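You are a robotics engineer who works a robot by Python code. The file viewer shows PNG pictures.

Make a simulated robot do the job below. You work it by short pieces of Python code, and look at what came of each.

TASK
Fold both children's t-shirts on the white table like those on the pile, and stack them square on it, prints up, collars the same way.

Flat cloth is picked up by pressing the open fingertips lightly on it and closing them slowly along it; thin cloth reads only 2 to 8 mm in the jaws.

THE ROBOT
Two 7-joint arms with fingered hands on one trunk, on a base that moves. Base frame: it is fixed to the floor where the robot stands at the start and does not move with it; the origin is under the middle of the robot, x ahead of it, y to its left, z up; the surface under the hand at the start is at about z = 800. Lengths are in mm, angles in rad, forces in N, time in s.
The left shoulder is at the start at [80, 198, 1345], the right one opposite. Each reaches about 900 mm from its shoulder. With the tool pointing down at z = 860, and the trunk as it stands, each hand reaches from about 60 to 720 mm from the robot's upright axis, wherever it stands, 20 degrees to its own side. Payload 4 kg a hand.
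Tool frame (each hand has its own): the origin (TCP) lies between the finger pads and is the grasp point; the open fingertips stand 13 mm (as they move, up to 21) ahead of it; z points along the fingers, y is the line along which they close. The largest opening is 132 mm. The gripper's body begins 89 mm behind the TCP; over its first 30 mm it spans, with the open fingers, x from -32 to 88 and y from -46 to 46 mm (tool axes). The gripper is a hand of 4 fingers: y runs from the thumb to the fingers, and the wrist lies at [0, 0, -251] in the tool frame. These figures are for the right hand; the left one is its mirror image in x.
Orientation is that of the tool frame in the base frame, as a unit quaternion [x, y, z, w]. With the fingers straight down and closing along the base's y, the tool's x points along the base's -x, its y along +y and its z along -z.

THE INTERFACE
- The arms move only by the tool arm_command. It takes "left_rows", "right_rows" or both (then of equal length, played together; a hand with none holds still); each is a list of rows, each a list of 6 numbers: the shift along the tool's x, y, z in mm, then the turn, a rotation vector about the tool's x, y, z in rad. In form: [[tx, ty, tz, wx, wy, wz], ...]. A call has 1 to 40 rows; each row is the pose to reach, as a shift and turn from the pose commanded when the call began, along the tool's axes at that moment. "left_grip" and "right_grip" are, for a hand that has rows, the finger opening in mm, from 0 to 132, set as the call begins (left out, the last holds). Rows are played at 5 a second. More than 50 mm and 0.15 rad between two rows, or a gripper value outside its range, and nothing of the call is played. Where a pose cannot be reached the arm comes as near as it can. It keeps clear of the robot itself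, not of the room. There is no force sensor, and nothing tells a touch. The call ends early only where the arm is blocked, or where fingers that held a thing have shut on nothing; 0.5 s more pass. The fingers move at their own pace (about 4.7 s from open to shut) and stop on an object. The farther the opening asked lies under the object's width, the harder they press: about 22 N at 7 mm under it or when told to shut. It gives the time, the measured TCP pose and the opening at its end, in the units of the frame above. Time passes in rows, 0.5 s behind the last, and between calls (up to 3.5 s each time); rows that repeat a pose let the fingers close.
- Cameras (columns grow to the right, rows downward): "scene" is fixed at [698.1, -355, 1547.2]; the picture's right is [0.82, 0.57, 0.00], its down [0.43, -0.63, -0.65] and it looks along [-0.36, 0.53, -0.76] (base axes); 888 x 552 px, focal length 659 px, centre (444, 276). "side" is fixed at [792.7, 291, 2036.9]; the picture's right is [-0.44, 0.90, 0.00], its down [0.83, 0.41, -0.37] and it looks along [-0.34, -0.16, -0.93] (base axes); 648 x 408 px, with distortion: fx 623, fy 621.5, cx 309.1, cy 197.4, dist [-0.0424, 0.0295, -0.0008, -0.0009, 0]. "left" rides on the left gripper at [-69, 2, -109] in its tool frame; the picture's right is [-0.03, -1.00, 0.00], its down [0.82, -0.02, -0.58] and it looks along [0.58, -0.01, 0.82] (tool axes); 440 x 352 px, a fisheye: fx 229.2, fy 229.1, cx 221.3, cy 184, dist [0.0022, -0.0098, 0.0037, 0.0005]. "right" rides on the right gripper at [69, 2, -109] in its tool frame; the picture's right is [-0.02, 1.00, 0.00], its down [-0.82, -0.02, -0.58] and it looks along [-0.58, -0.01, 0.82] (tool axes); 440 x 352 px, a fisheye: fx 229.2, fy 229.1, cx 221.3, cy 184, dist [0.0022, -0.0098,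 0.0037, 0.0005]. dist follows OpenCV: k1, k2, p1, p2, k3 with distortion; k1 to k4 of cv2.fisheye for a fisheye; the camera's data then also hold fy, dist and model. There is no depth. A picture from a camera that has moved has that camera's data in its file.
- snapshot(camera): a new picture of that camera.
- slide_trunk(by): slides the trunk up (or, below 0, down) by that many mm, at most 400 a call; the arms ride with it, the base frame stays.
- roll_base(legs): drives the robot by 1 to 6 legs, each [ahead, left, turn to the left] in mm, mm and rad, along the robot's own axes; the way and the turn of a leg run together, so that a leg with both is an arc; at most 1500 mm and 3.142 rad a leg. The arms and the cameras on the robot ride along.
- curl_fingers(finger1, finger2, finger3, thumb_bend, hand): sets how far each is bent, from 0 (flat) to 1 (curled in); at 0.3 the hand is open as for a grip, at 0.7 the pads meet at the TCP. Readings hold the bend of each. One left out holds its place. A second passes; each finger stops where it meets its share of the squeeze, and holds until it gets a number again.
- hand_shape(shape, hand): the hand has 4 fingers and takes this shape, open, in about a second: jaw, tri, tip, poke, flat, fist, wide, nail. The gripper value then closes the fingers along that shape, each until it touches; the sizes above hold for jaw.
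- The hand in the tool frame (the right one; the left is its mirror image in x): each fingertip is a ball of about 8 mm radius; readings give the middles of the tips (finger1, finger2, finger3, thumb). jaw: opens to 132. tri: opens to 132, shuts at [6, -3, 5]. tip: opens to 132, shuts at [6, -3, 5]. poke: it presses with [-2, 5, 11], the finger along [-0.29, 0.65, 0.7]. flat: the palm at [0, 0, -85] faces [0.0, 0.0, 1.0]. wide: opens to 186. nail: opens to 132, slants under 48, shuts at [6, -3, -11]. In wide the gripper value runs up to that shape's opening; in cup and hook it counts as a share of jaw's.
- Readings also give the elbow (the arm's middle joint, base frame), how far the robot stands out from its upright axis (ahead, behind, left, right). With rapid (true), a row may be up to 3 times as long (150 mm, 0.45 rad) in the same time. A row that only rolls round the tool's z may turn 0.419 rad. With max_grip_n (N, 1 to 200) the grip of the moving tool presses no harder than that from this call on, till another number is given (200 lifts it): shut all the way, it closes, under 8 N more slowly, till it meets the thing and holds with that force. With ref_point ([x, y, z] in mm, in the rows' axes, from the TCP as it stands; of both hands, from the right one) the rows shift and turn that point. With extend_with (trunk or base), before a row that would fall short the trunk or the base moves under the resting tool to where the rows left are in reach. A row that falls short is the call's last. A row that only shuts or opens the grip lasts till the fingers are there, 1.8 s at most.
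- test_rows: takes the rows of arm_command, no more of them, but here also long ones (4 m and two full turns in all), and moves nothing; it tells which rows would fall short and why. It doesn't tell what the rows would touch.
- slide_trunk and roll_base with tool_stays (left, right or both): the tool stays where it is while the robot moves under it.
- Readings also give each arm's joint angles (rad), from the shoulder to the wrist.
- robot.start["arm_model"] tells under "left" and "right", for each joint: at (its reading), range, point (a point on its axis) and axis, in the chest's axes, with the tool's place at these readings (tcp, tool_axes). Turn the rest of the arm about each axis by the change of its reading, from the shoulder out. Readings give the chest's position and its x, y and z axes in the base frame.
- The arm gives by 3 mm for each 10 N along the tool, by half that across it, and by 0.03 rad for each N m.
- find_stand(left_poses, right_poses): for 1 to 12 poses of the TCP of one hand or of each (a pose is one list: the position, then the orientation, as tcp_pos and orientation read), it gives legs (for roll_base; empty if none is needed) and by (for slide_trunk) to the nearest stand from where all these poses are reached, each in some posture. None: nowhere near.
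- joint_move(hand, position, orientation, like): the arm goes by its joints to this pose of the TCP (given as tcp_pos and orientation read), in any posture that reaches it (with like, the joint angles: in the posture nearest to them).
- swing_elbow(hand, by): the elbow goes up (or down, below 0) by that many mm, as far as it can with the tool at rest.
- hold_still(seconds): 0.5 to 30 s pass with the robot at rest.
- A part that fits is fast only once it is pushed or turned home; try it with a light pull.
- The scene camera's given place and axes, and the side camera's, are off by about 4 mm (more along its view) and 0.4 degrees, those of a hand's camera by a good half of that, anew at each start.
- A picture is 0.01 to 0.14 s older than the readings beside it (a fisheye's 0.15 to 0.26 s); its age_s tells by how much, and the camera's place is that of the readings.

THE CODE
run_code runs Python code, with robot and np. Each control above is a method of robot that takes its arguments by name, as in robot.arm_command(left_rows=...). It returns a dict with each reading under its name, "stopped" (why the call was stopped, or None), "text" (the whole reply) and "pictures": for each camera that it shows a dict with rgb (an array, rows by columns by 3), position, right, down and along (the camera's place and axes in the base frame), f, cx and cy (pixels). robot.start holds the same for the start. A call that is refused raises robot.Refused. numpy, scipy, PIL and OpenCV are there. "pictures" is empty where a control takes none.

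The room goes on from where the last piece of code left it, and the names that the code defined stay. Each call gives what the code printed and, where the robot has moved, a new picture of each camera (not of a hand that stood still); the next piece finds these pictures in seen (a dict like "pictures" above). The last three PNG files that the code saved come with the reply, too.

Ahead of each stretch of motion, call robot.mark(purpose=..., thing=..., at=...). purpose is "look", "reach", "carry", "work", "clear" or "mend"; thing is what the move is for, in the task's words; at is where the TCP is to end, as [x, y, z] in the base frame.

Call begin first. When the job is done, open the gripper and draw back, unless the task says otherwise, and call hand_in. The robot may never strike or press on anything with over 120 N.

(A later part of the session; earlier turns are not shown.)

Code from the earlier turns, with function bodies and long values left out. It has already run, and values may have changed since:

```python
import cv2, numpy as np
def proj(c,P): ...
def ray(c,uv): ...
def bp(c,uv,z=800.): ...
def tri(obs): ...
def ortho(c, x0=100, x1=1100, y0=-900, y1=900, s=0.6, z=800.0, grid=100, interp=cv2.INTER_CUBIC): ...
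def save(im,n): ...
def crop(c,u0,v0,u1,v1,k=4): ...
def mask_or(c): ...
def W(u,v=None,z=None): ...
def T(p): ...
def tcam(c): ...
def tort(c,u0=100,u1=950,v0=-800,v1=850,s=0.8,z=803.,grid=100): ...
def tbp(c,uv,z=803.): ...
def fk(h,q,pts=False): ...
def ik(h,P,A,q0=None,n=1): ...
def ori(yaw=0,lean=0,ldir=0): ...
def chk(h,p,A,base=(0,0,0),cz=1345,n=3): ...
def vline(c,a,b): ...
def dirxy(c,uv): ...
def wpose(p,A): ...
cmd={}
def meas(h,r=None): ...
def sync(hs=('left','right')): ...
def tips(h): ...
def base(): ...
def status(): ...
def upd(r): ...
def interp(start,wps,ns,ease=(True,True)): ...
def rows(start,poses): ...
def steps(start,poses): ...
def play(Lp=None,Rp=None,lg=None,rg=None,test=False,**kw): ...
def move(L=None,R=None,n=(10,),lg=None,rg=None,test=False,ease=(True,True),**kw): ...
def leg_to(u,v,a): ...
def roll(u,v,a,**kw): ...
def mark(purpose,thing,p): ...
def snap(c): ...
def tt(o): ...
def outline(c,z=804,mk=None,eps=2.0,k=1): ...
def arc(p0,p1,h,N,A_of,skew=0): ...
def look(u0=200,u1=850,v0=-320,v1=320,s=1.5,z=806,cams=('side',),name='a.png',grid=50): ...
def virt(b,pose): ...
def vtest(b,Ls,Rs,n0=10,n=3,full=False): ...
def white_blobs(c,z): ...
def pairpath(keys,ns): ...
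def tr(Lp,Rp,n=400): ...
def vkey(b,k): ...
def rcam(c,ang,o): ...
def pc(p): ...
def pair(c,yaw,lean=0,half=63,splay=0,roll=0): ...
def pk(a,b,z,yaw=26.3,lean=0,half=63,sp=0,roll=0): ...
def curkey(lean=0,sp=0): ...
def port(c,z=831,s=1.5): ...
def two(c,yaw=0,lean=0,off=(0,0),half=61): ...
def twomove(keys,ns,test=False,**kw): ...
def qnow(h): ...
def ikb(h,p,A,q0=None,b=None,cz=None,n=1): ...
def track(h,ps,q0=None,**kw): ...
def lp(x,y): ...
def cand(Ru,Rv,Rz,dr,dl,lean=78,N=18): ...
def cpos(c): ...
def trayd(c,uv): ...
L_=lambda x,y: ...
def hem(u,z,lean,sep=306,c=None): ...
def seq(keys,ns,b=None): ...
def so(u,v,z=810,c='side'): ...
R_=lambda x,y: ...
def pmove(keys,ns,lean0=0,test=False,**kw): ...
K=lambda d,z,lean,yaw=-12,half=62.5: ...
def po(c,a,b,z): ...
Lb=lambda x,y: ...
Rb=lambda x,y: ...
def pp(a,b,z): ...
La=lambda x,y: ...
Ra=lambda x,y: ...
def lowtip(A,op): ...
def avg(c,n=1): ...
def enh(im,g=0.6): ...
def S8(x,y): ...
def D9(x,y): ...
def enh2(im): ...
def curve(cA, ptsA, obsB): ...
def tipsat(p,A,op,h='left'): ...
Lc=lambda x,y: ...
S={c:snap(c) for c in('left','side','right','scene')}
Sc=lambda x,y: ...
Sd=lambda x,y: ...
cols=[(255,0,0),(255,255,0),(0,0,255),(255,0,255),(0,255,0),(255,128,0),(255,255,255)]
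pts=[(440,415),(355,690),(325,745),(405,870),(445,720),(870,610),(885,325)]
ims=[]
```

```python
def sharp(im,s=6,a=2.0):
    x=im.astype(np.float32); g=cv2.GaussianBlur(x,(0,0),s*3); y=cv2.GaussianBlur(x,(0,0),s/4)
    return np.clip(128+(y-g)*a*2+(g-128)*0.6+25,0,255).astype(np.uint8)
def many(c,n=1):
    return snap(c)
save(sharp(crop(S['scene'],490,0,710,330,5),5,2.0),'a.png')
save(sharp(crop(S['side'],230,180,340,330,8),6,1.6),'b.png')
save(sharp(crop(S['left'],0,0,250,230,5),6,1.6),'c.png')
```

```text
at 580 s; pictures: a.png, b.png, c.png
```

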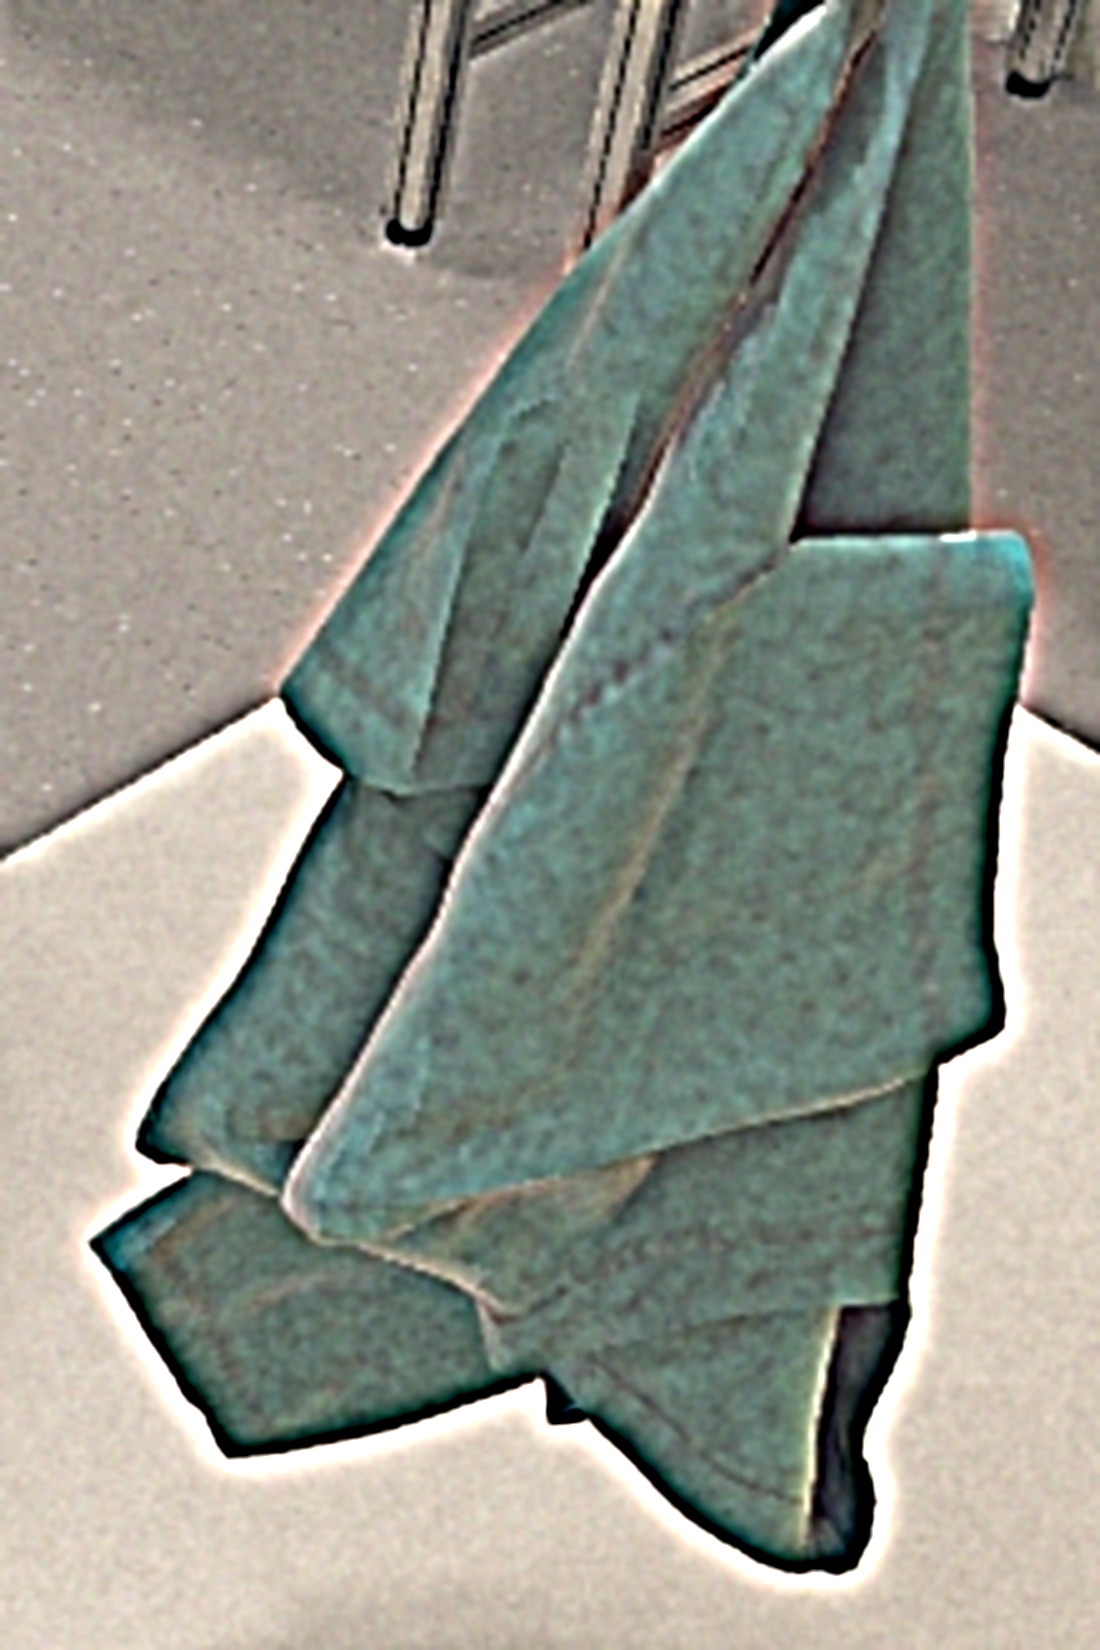

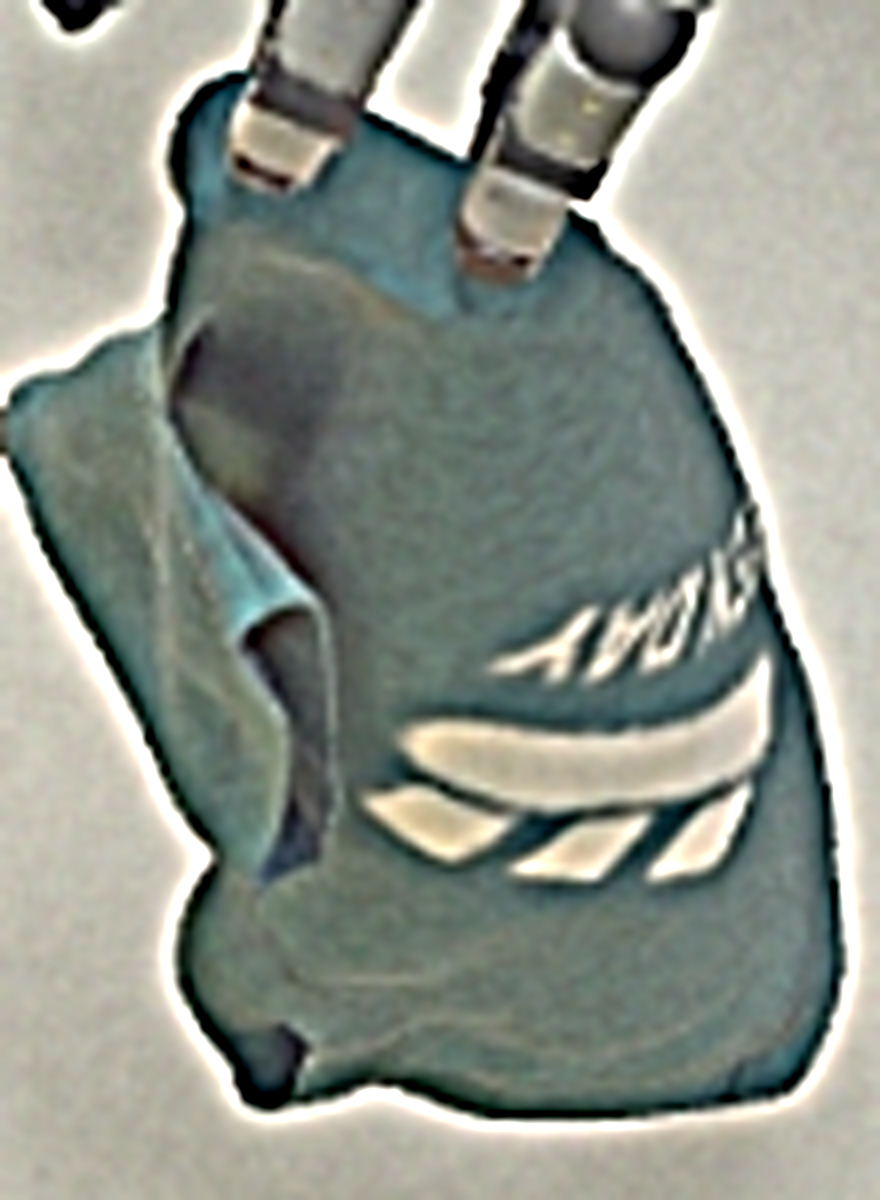

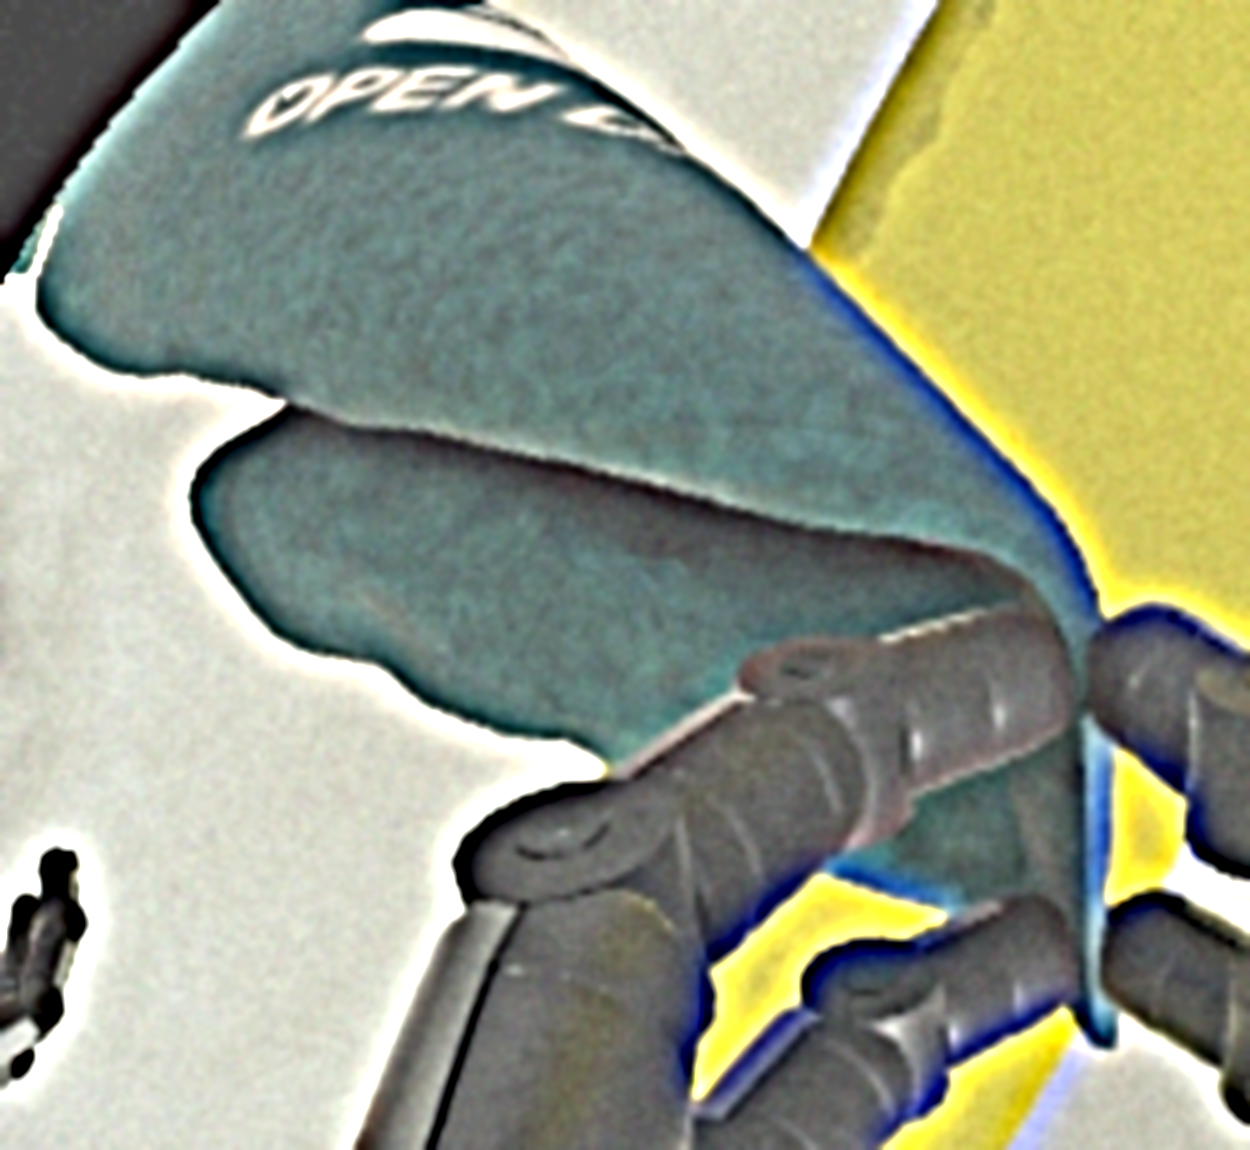

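```python
Lc=lambda x,y:(S['left'],((x+.5)/5-.5,(y+.5)/5-.5)); Sd=lambda x,y:(S['side'],(230+(x+.5)/8-.5,180+(y+.5)/8-.5)); Sc=lambda x,y:(S['scene'],(490+(x+.5)/5-.5,(y+.5)/5-.5))
H=tips('left'); print(H.round()); Hn=H[[0,3]].mean(0); Hf=H[[1,2]].mean(0)
for n_,obs in(('D',[Lc(615,115),Sd(665,630)]),('N',[Lc(510,93),Sd(720,600)]),('E',[Lc(440,85),Sd(748,555)]),('cuff top',[Sc(1025,545),Sd(270,612)]),('cuff bot',[Sc(1000,1025),Sd(262,880)]),('armpit',[Sc(795,540),Sd(172,410)]),('shoulder',[Sc(290,1200),Sd(15,400)]),('a corner',[Sc(280,695),Lc(195,490)]),('collar',[Sc(835,1565),Sd(268,1095)])):
    X,e=tt(obs); print(n_,X,np.round([np.linalg.norm(x) for x in e],1),'dist',round(np.linalg.norm(X-Hn)),round(np.linalg.norm(X-Hf)))
```

```text
[[ 492.  285. 1314.]
 [ 506.  254. 1324.]
 [ 513.  261. 1335.]
 [ 499.  293. 1324.]]
D [ 496.8  328.4 1180.3] [4.4 3. ] dist 144 166
N [ 482.4  327.9 1163.5] [3.1 2.1] dist 161 182
E [ 470.9  325.3 1157.4] [3.4 2.2] dist 167 189
cuff top [ 554.   282.3 1227.3] [5.1 3.1] dist 109 114
cuff bot [ 576.   291.4 1130.4] [4.2 2.6] dist 205 213
armpit [ 537.   246.3 1234. ] [1.4 0.9] dist 103 100
shoulder [ 522.2  179.9 1108.1] [9.5 5.4] dist 239 235
a corner [ 446.6  243.  1150.3] [3.2 3.1] dist 181 190
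collar [587.8 290.6 977.8] [1.8 1.2] dist 353 362
at 580 s; pictures: none, as the robot has not moved
```

```python
Lw=[((615,240,1250),ori(36,54,10))]
for tgt,d,lean in(((455,140,1070),30,70),((465,150,1070),22,68),((460,160,1080),15,65)):
    Rw=[(tgt,ori(d-90,lean,d))]
    Lp=interp(cmd['left'],Lw,(12,)); Rp=interp(cmd['right'],Rw,(12,)); t_=tr(Lp,Rp); print(t_,steps(cmd['left'],Lp),steps(cmd['right'],Rp))
    for h,ps in(('right',Rp),):
        o=track(h,ps); print(h,round(max(x[0] for x in o),1),o[-1][1].round(2),(fk(h,o[-1][1],True)[2]+[base()[0],base()[1],1420]).round()[3:6].tolist())
```

```text
every row is in reach (np.float64(16.757675922231236), 0.012161858542546658) (np.float64(14.617984249251453), 0.09235056374079977)
right 0.0 [-1.12 -0.63  0.19  2.25  2.09  0.96  2.14] [[117.0, -252.0, 1117.0], [162.0, -159.0, 1105.0], [251.0, 22.0, 1154.0]]
every row is in reach (np.float64(16.757675922231236), 0.012161858542546658) (np.float64(15.65672598625285), 0.0949491243829513)
right 0.0 [-1.21 -0.53  0.24  2.17  1.9   1.25  2.15] [[143.0, -219.0, 1104.0], [179.0, -122.0, 1099.0], [249.0, 63.0, 1162.0]]
every row is in reach (np.float64(16.757675922231236), 0.012161858542546658) (np.float64(17.13304243779023), 0.0989378091351547)
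right 0.0 [-1.3  -0.44  0.31  2.1   1.74  1.57  2.07] [[162.0, -183.0, 1097.0], [190.0, -83.0, 1102.0], [240.0, 101.0, 1184.0]]
at 583 s; pictures: scene, side
```

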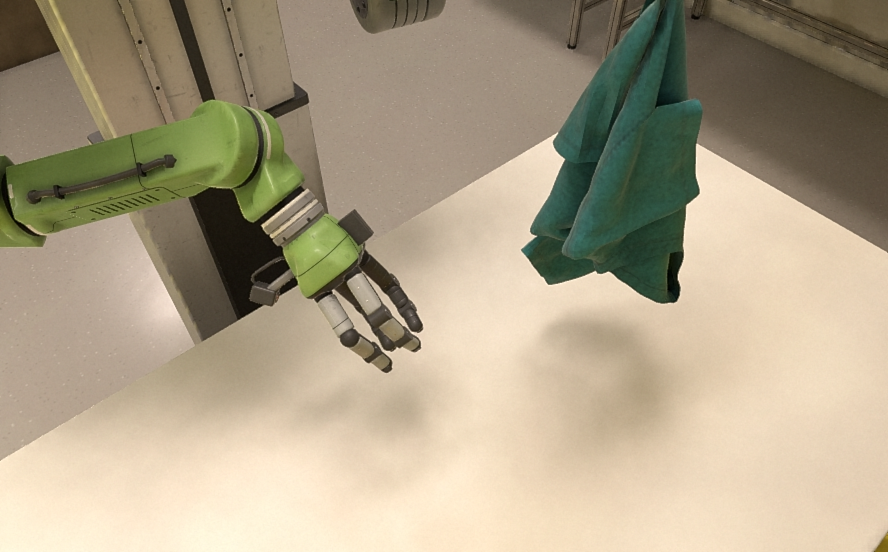

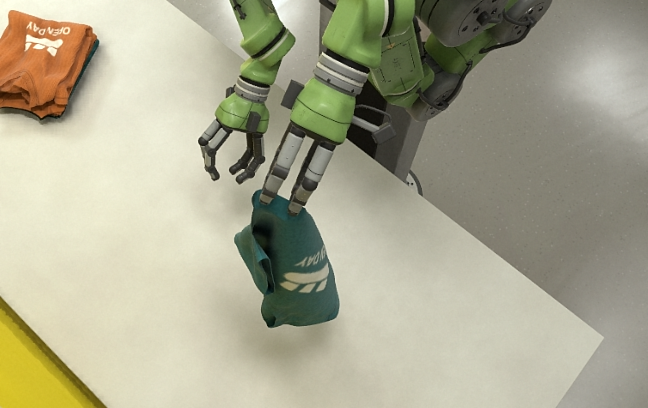

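```python
Rw=[((455,140,1070),ori(-60,70,30))]
Lp=interp(cmd['left'],Lw,(14,)); Rp=interp(cmd['right'],Rw,(14,))
mark('reach','teal t-shirt, hem corner',(555,205,1070))
play(Lp,Rp); status()
```

```text
t 586.3 stopped None base [ 9.7736e+01  6.9266e+01 -1.0000e-03] chest z 1421.8
left [ 615.   241.5 1249.8] err [ 0.   1.5 -0.2] 0.006 grip 0.0 tipz [1232.3 1245.5 1255.8 1242. ] q [-0.26 -0.39  1.03  1.98  2.06  2.13 -0.07]
right [ 455.6  141.6 1069.8] err [ 0.6  1.6 -0.2] 0.003 grip 33.0 tipz [1051.2 1084.9 1084.3 1051.8] q [-1.1  -0.63  0.19  2.25  2.11  0.95  2.13]
at 586 s; pictures: scene, right, left, side
```

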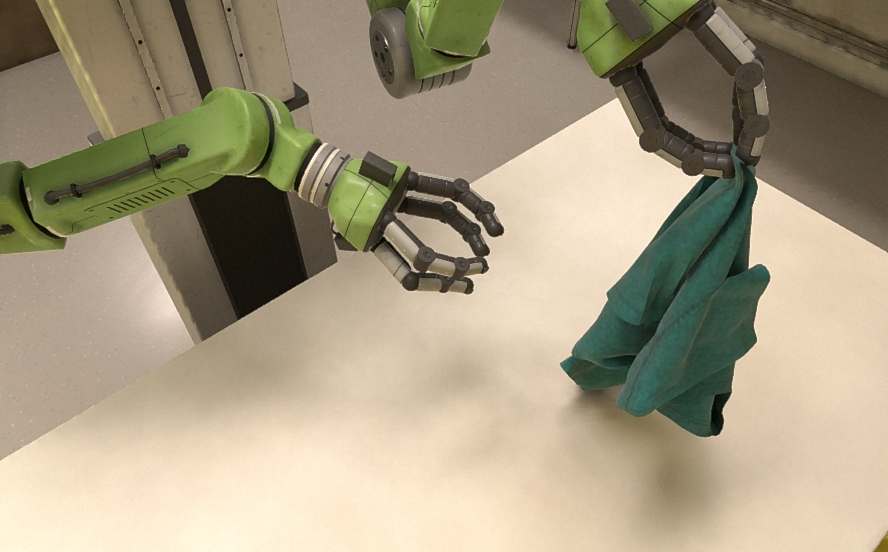

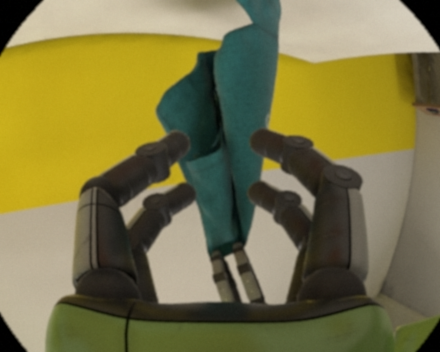

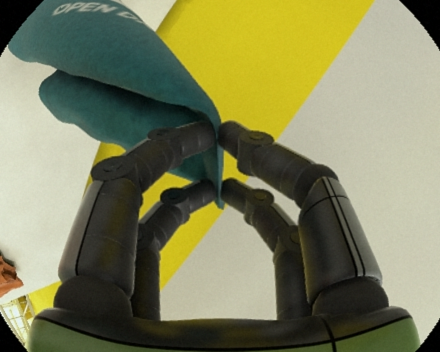

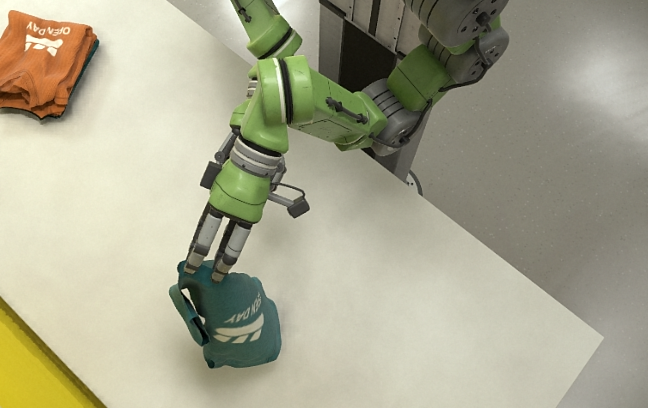

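```python
S={c:snap(c) for c in('left','side','right','scene')}
save(enh(crop(S['right'],60,0,400,320,4),0.55),'a.png'); save(enh(crop(S['scene'],560,60,888,480,3.5)),'b.png'); save(enh(crop(S['left'],0,0,250,230,4)),'c.png')
```

```text
at 587 s; pictures: a.png, b.png, c.png
```

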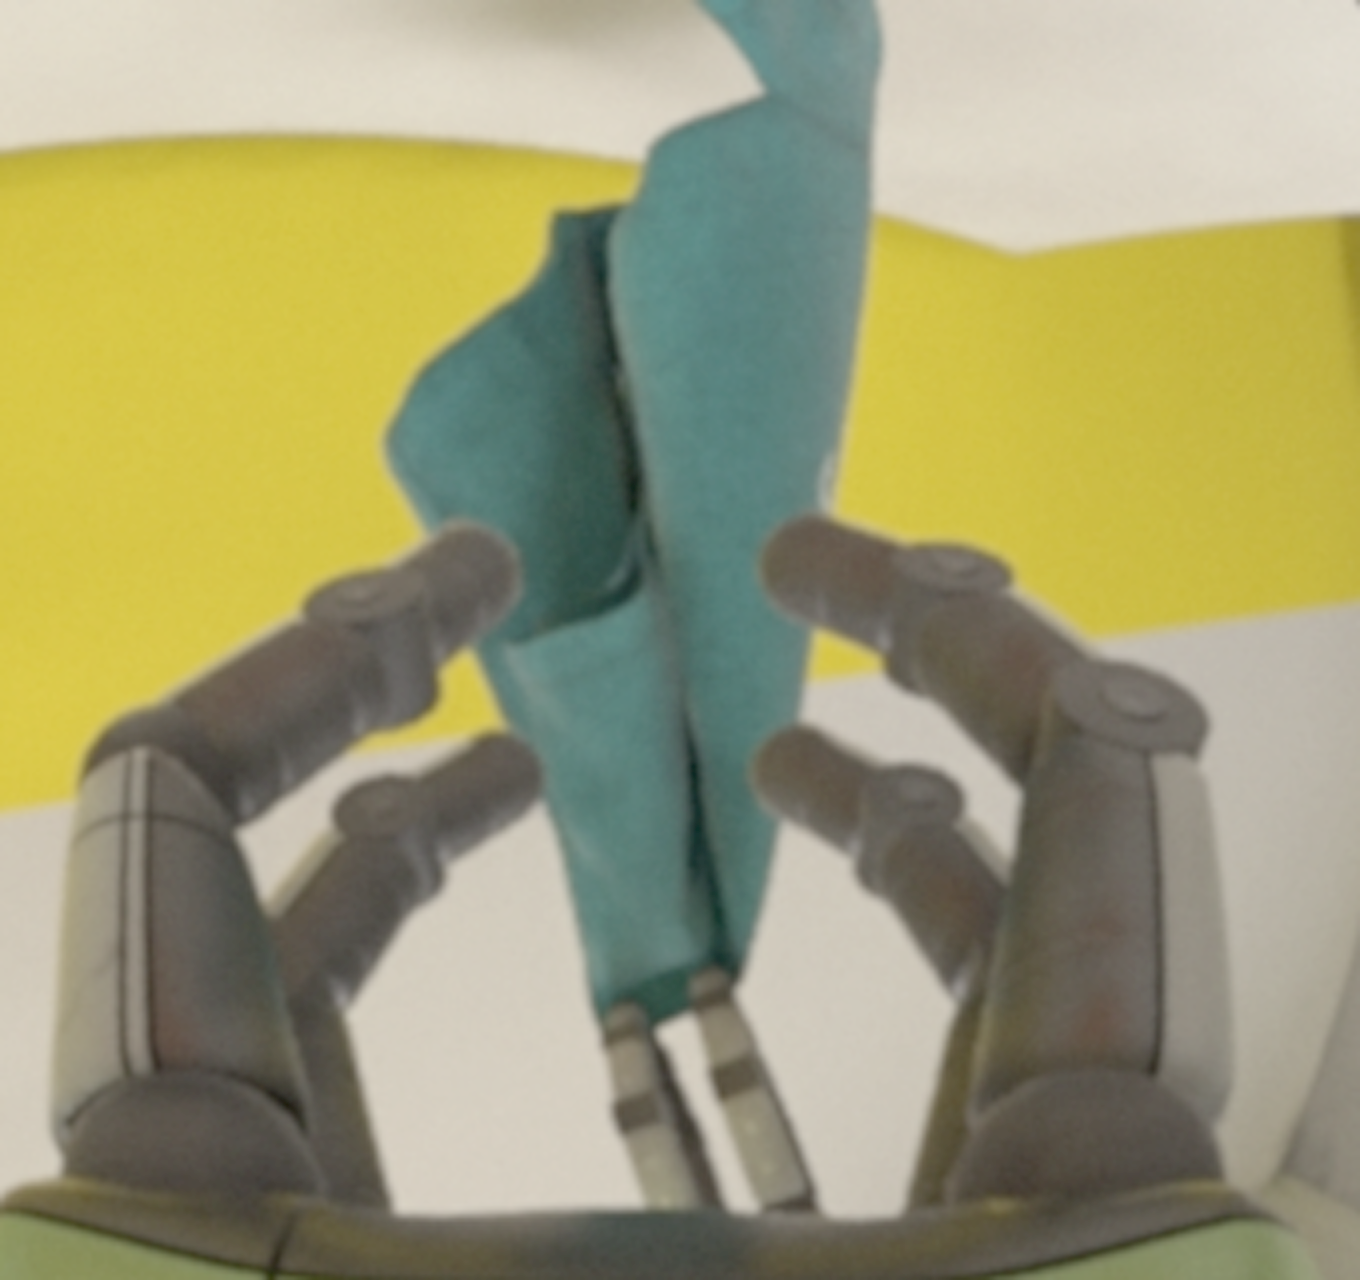

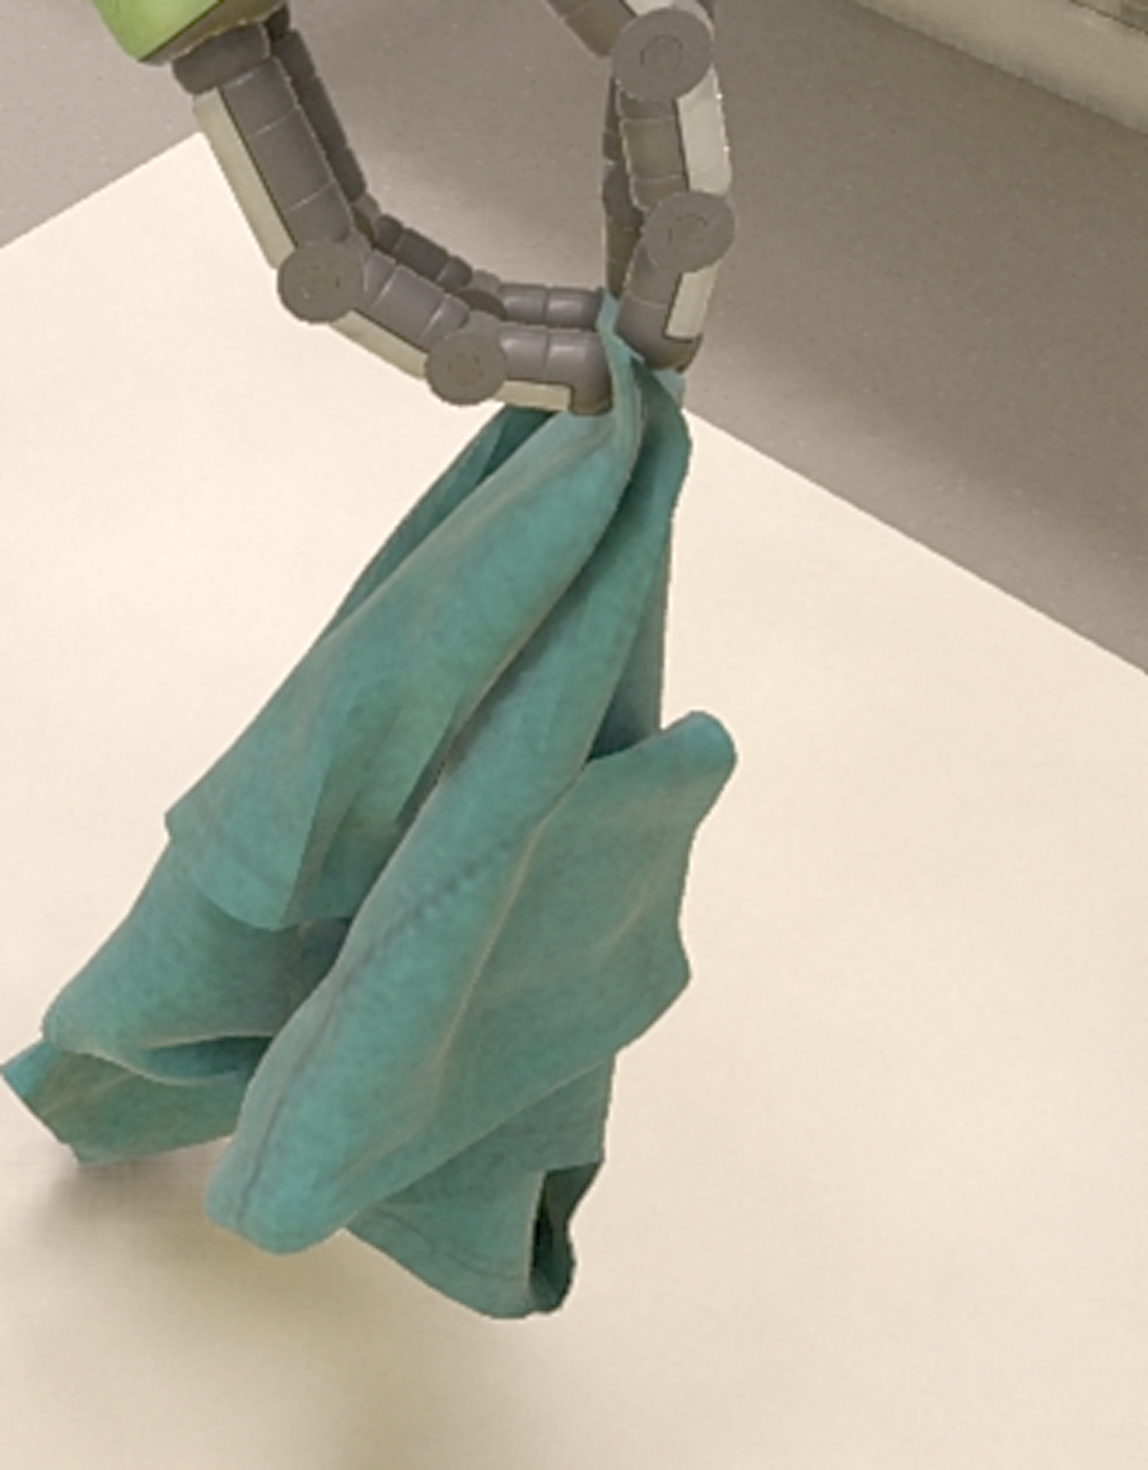

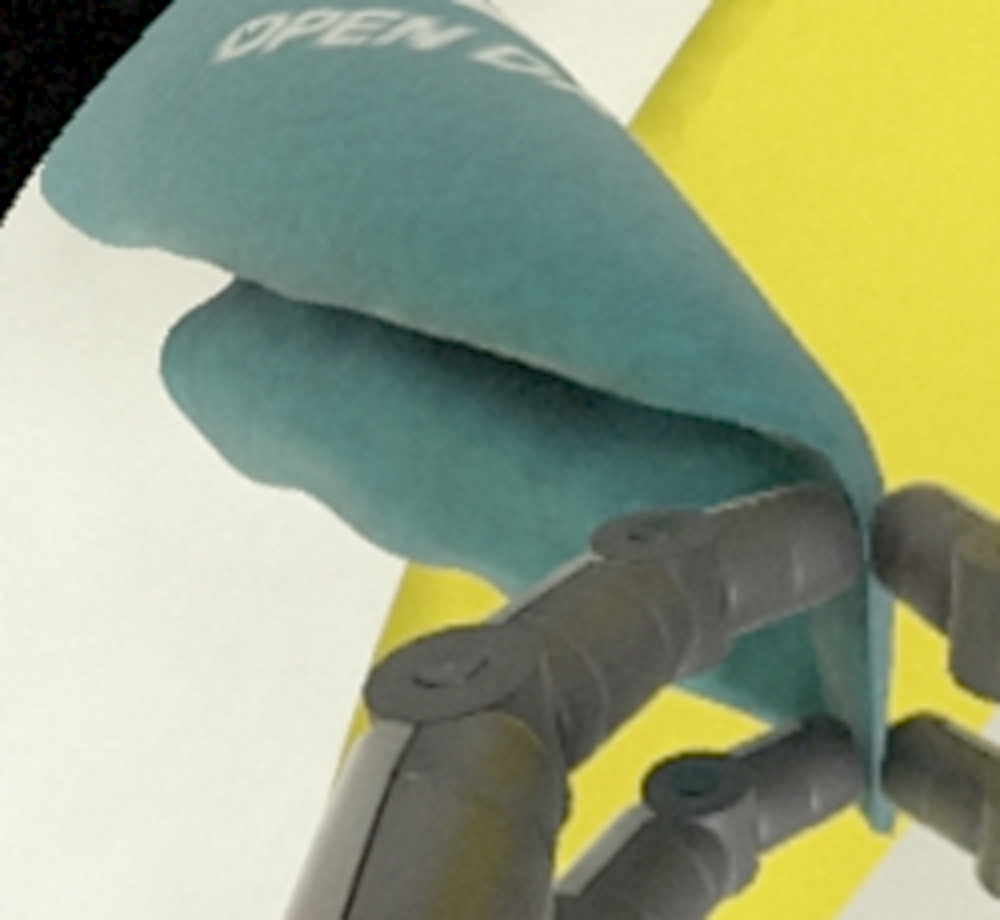

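```python
prev=S
S={c:snap(c) for c in('left','side','right','scene')}
def teal(c):
    x=c['rgb'].astype(int); return (x[...,1]>x[...,0]+18)&(x[...,2]>x[...,0]+8)
for k in range(4):
    c=snap('scene'); m=teal(c); ys,xs=np.nonzero(m); print(xs.mean().round(1),ys.mean().round(1),c.get('age_s'))
m=teal(prev['scene']); ys,xs=np.nonzero(m); print('prev',xs.mean().round(1),ys.mean().round(1))
save(enh(crop(S['right'],140,0,320,280,5),0.55),'a.png'); save(enh(crop(S['scene'],540,140,800,460,4.5)),'b.png')
```

```text
677.3 310.1 0.034
677.2 310.2 0.034
677.3 310.1 0.034
677.3 310.0 0.034
prev 677.3 310.1
at 587 s; pictures: a.png, b.png
```

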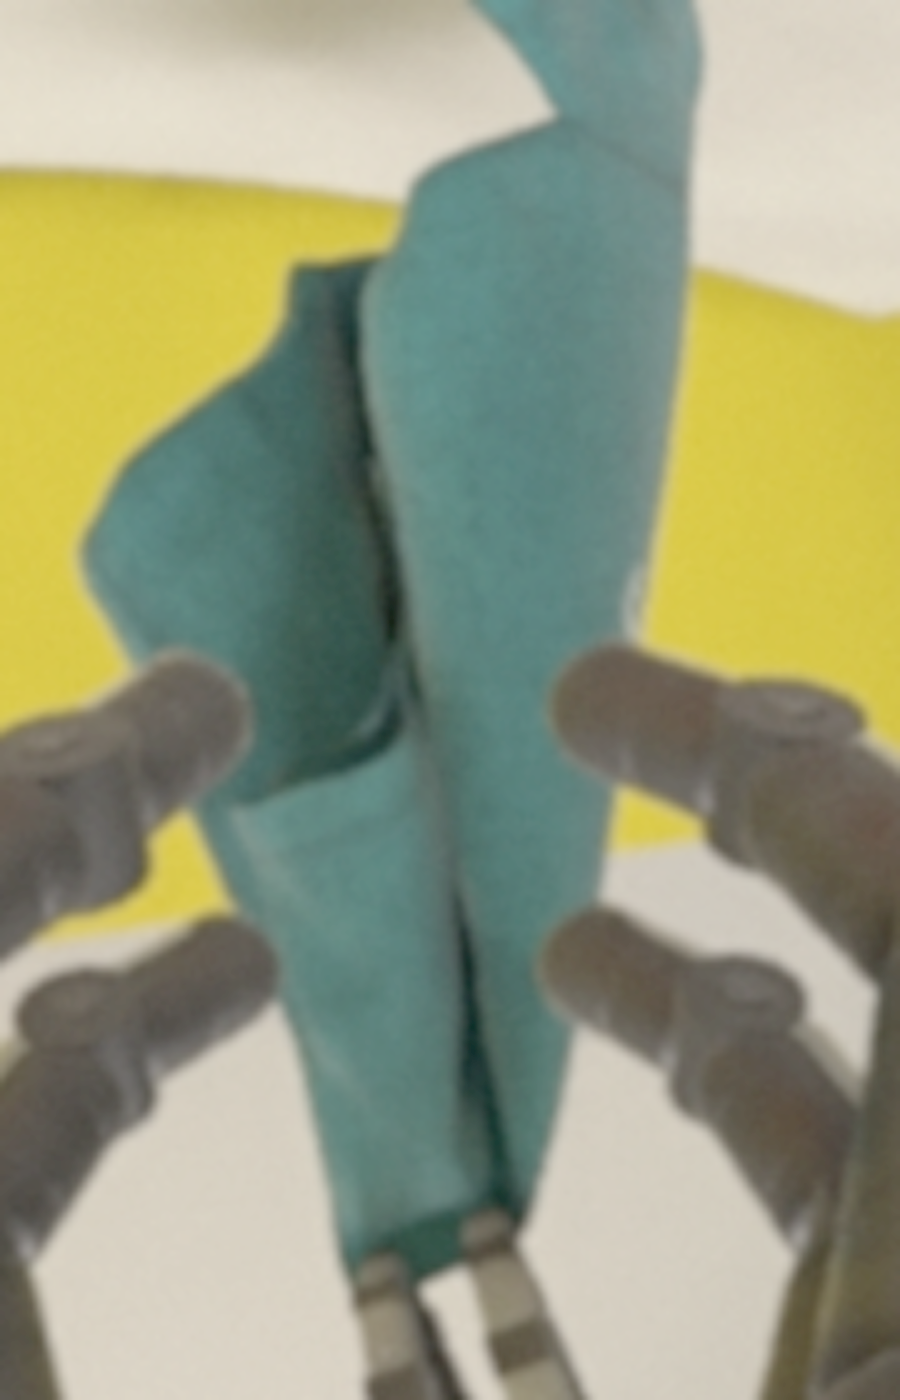

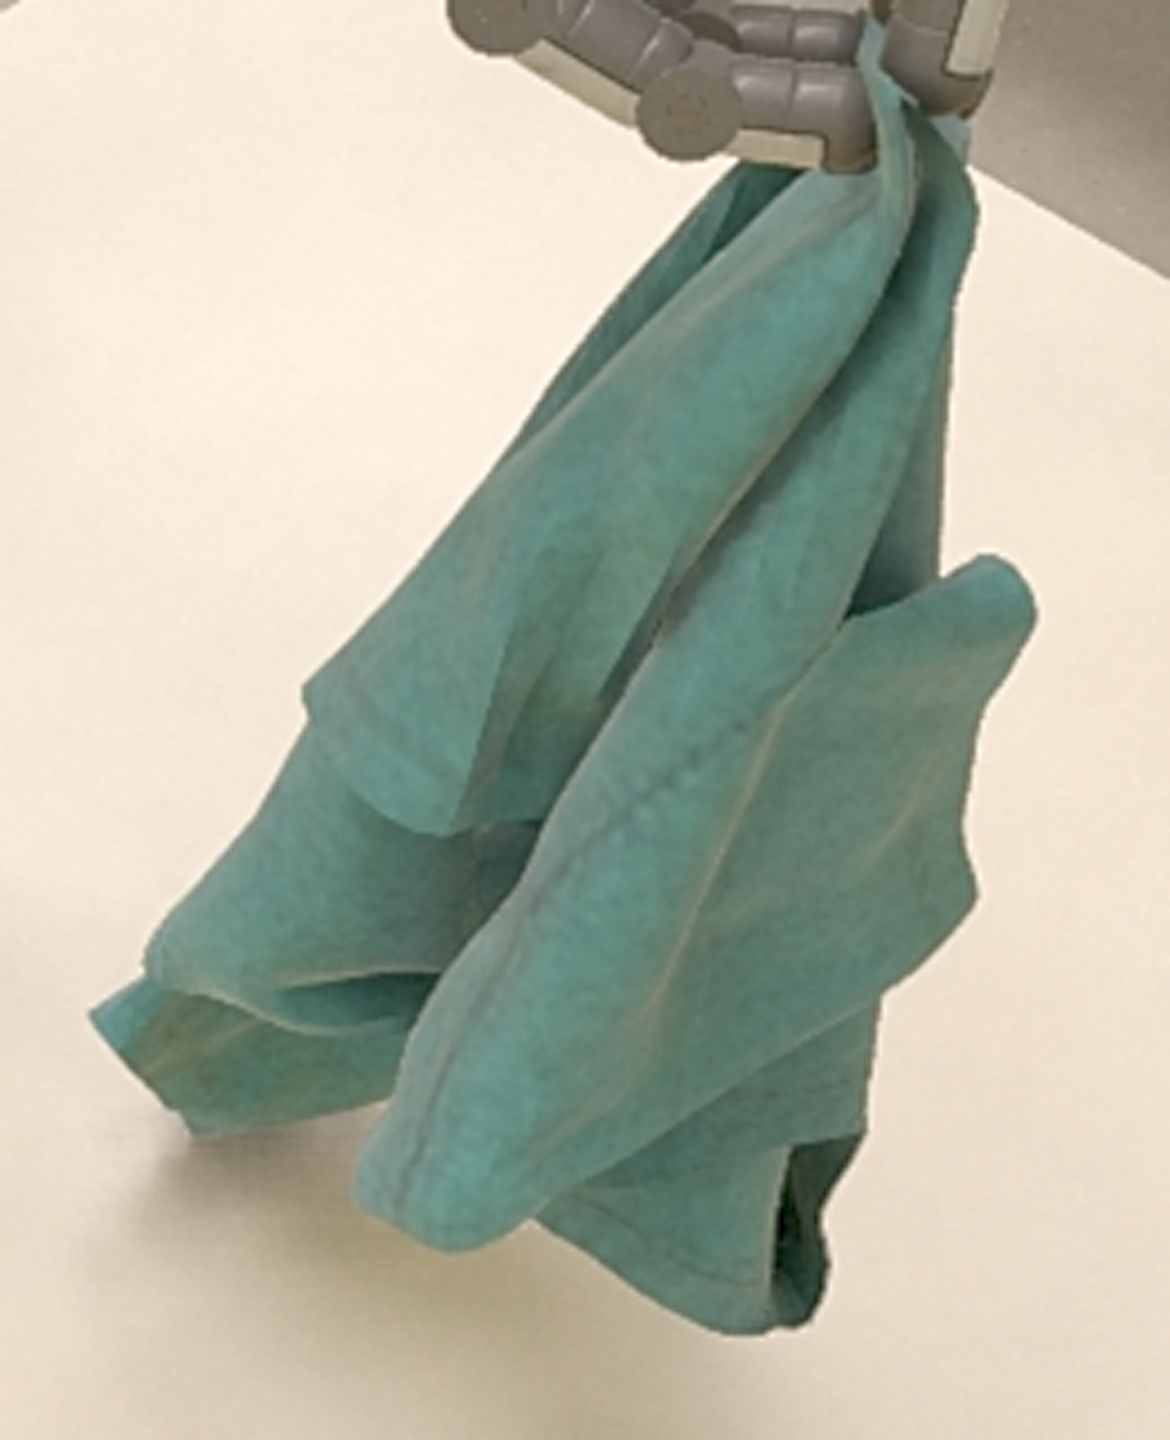

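```python
Rc=lambda x,y:(S['right'],(140+(x+.5)/5-.5,(y+.5)/5-.5)); Sc=lambda x,y:(S['scene'],(540+(x+.5)/4.5-.5,140+(y+.5)/4.5-.5))
print('corner',tt([Rc(232,805),Sc(452,835)]))
print('hem left end',tt([Rc(410,735),Sc(305,690)]))
seam=[Sc(452,835),Sc(490,700),Sc(525,570),Sc(640,400),Sc(790,250)]
for x,y in((255,860),(285,950),(320,1060),(350,1200)): print('seam',curve(S['scene'],seam,Rc(x,y)))
hemE=[Sc(452,835),Sc(400,825),Sc(350,785),Sc(305,715),Sc(305,690)]
for x,y in((280,795),(330,775),(380,755)): print('hem near',curve(S['scene'],hemE,Rc(x,y)))
hemF=[Sc(452,835),Sc(490,825),Sc(540,820)]
for x,y in((280,775),(330,755),(370,720),(390,690)): print('hem far',curve(S['scene'],hemF,Rc(x,y)))
print('shoulder lobe',tt([Rc(82,555),Sc(400,1230)]))
print('b tip',tt([Rc(560,120),Sc(150,960)]),tt([Rc(420,180),Sc(150,960)]))
print(cpos(S['right']),tips('left').round())
save(sharp(crop(S['right'],160,110,260,240,9),8,2.0),'a.png'); save(sharp(crop(S['scene'],595,230,705,350,9),8,2.0),'b.png')
```

```text
corner (array([ 623.1,  181.3, 1088.6]), [array([-0.2, -0.1]), array([ 0.2, -0.4])])
hem left end (array([ 572.3,  204.8, 1067.6]), [array([-1.1, -0.9]), array([ 0.4, -1.7])])
seam [array([ 620.,  186., 1103.])]
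seam [array([ 615.,  191., 1128.])]
seam [array([ 614.,  199., 1160.])]
seam [array([ 624.,  211., 1212.])]
hem near [array([ 593.,  183., 1083.])]
hem near [array([ 582.,  190., 1078.]), array([ 582.,  190., 1078.])]
hem near []
hem far [array([ 628.,  198., 1083.])]
hem far []
hem far []
hem far []
shoulder lobe (array([ 655.4,  150.9, 1019.5]), [array([-1.6, -0.8]), array([ 1.5, -2.3])])
b tip (array([543.8, 224.4, 924. ]), [array([-5.4, -3.7]), array([ 2.7, -5.9])]) (array([554.9, 202.6, 945.2]), [array([0.5, 0.3]), array([-0.2,  0.6])])
[ 346.69886946   78.83447161 1042.5       ] [[ 608.  252. 1232.]
 [ 624.  223. 1246.]
 [ 631.  231. 1256.]
 [ 615.  261. 1242.]]
at 587 s; pictures: a.png, b.png
```

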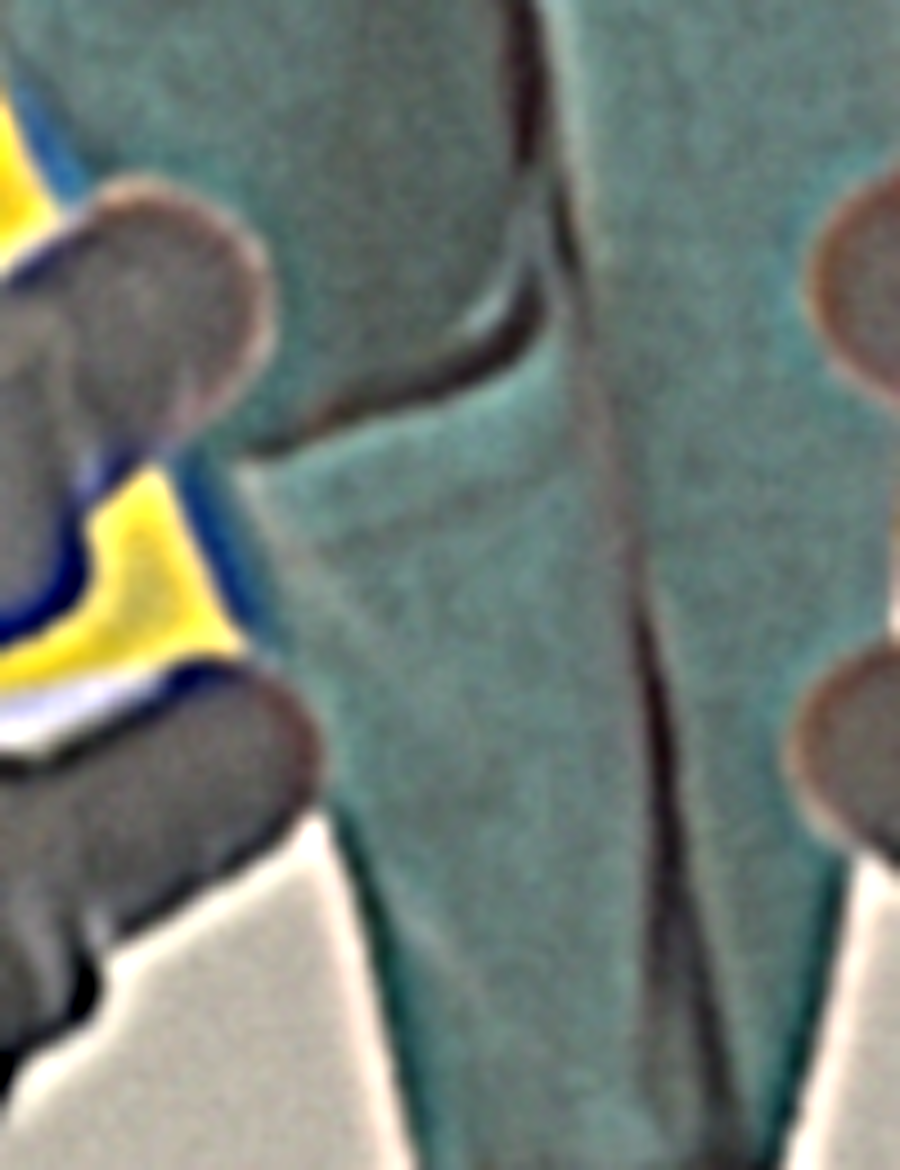

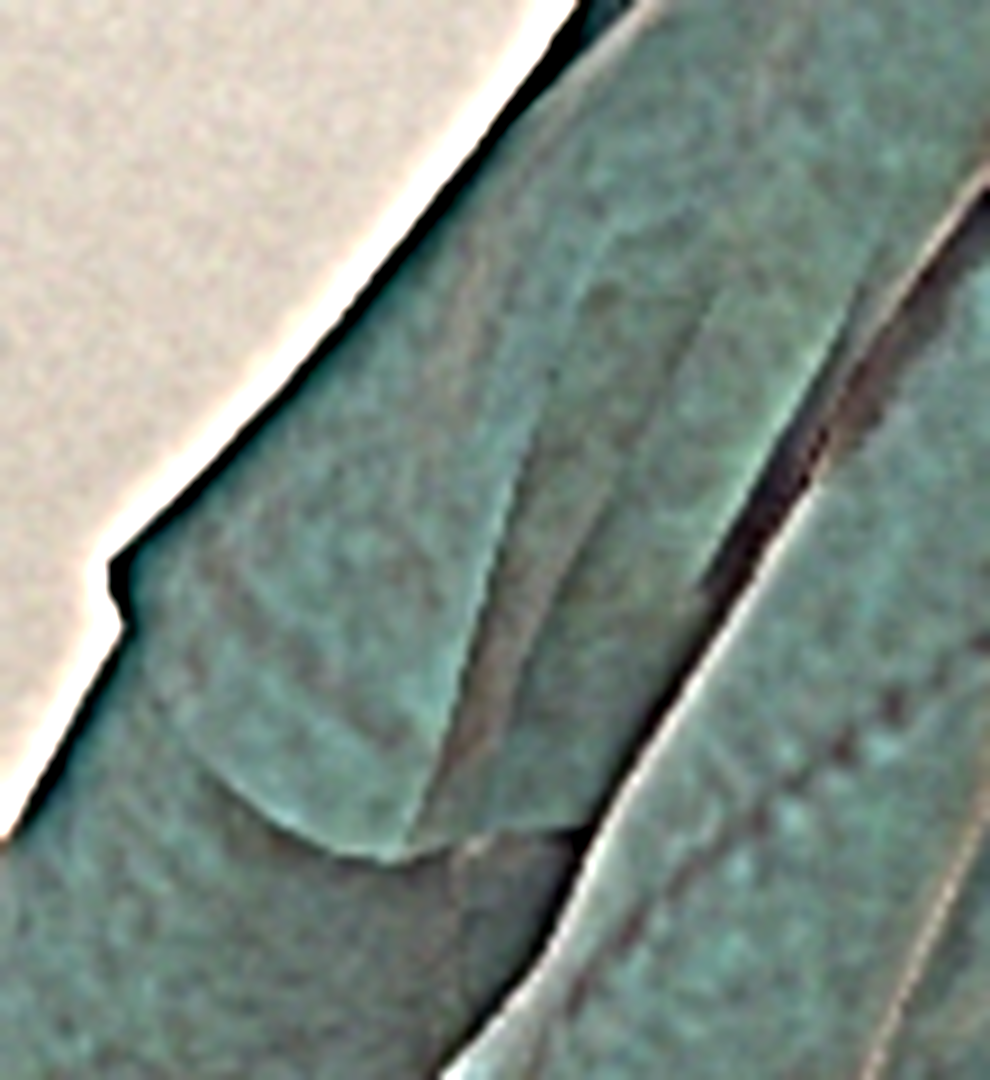

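```python
for pos in((600,240,1255),(560,200,1255),(600,120,1255)):
  for dpsi,lean in((-50,54),(-75,50),(-95,50),(-95,40)):
    Lp=interp(cmd['left'],[(pos,ori(36+dpsi,lean,10+dpsi))],(18,))
    o=track('left',Lp); print('L',pos,dpsi,lean,round(max(x[0] for x in o),1),o[-1][1].round(2),robot.test_rows(left_rows=rows(cmd['left'],Lp))['text'][:50].replace('\n',' '))
for pos in((560,190,1115),(590,170,1115)):
  for d,lean in((40,70),(50,70),(60,70),(70,70),(60,80)):
    Rp=interp(cmd['right'],[(pos,ori(d-90,lean,d))],(12,))
    o=track('right',Rp); print('R',pos,d,lean,round(max(x[0] for x in o),1),o[-1][1].round(2))
```

```text
L (600, 240, 1255) -50 54 0.0 [ 0.37  0.43 -0.1   2.5   2.86  2.75 -1.04] every row is in reach left fingertips at the last 
L (600, 240, 1255) -75 50 4.5 [ 0.4  -0.16  1.29  1.27  2.86  2.86 -1.7 ] left hand would fall short: row 16 (row 16: joint 
L (600, 240, 1255) -95 50 14.6 [ 0.38 -0.1   1.66  0.54  2.86  2.86 -2.16] left hand would fall short: row 12, 13, 14, 15, 16
L (600, 240, 1255) -95 40 27.6 [ 0.33 -0.12  1.66  0.62  2.73  2.86 -2.14] left hand would fall short: row 15, 16, 17, 18 (ro
L (560, 200, 1255) -50 54 0.0 [ 0.28 -0.06  0.57  2.3   2.86  2.64 -0.94] every row is in reach left fingertips at the last 
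L (560, 200, 1255) -75 50 3.4 [ 0.33 -0.33  1.31  1.5   2.86  2.86 -1.6 ] every row is in reach left fingertips at the last 
L (560, 200, 1255) -95 50 21.2 [ 0.31 -0.38  1.66  0.95  2.86  2.86 -2.01] left hand would fall short: row 12, 13, 14, 15, 16
L (560, 200, 1255) -95 40 32.9 [ 0.27 -0.39  1.66  1.01  2.77  2.86 -2.  ] left hand would fall short: row 14, 15, 16, 17, 18
L (600, 120, 1255) -50 54 0.0 [-0.06 -0.26  0.93  1.97  2.86  2.23 -0.63] every row is in reach left fingertips at the last 
L (600, 120, 1255) -75 50 0.0 [ 0.08  0.16  0.61  1.89  2.86  2.77 -1.26] every row is in reach left fingertips at the last 
L (600, 120, 1255) -95 50 4.9 [ 0.1  -0.03  1.26  1.11  2.86  2.86 -1.78] left hand would fall short: row 14, 15 (row 14: jo
L (600, 120, 1255) -95 40 0.0 [ 0.04 -0.1   1.59  0.79  2.66  2.86 -1.88] every row is in reach left fingertips at the last 
R (560, 190, 1115) 40 70 1.7 [-0.7  -0.06 -0.21  2.36  2.86  1.01  1.31]
R (560, 190, 1115) 50 70 30.8 [-0.7  -0.03 -0.21  2.38  2.86  1.14  1.18]
R (560, 190, 1115) 60 70 58.1 [-0.68  0.04 -0.21  2.4   2.86  1.37  0.98]
R (560, 190, 1115) 70 70 81.0 [-0.6   0.18 -0.21  2.4   2.86  1.76  0.66]
R (560, 190, 1115) 60 80 70.3 [-0.77 -0.13 -0.21  2.31  2.86  0.72  1.41]
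R (590, 170, 1115) 40 70 13.1 [-0.63 -0.02 -0.21  2.33  2.86  1.05  1.26]
R (590, 170, 1115) 50 70 41.8 [-0.63  0.03 -0.21  2.35  2.86  1.21  1.11]
R (590, 170, 1115) 60 70 67.8 [-0.59  0.12 -0.21  2.37  2.86  1.5   0.88]
R (590, 170, 1115) 70 70 88.3 [-0.49  0.27 -0.21  2.34  2.86  1.91  0.52]
R (590, 170, 1115) 60 80 82.8 [-0.71 -0.08 -0.21  2.3   2.86  0.79  1.35]
at 587 s; pictures: scene, side
```

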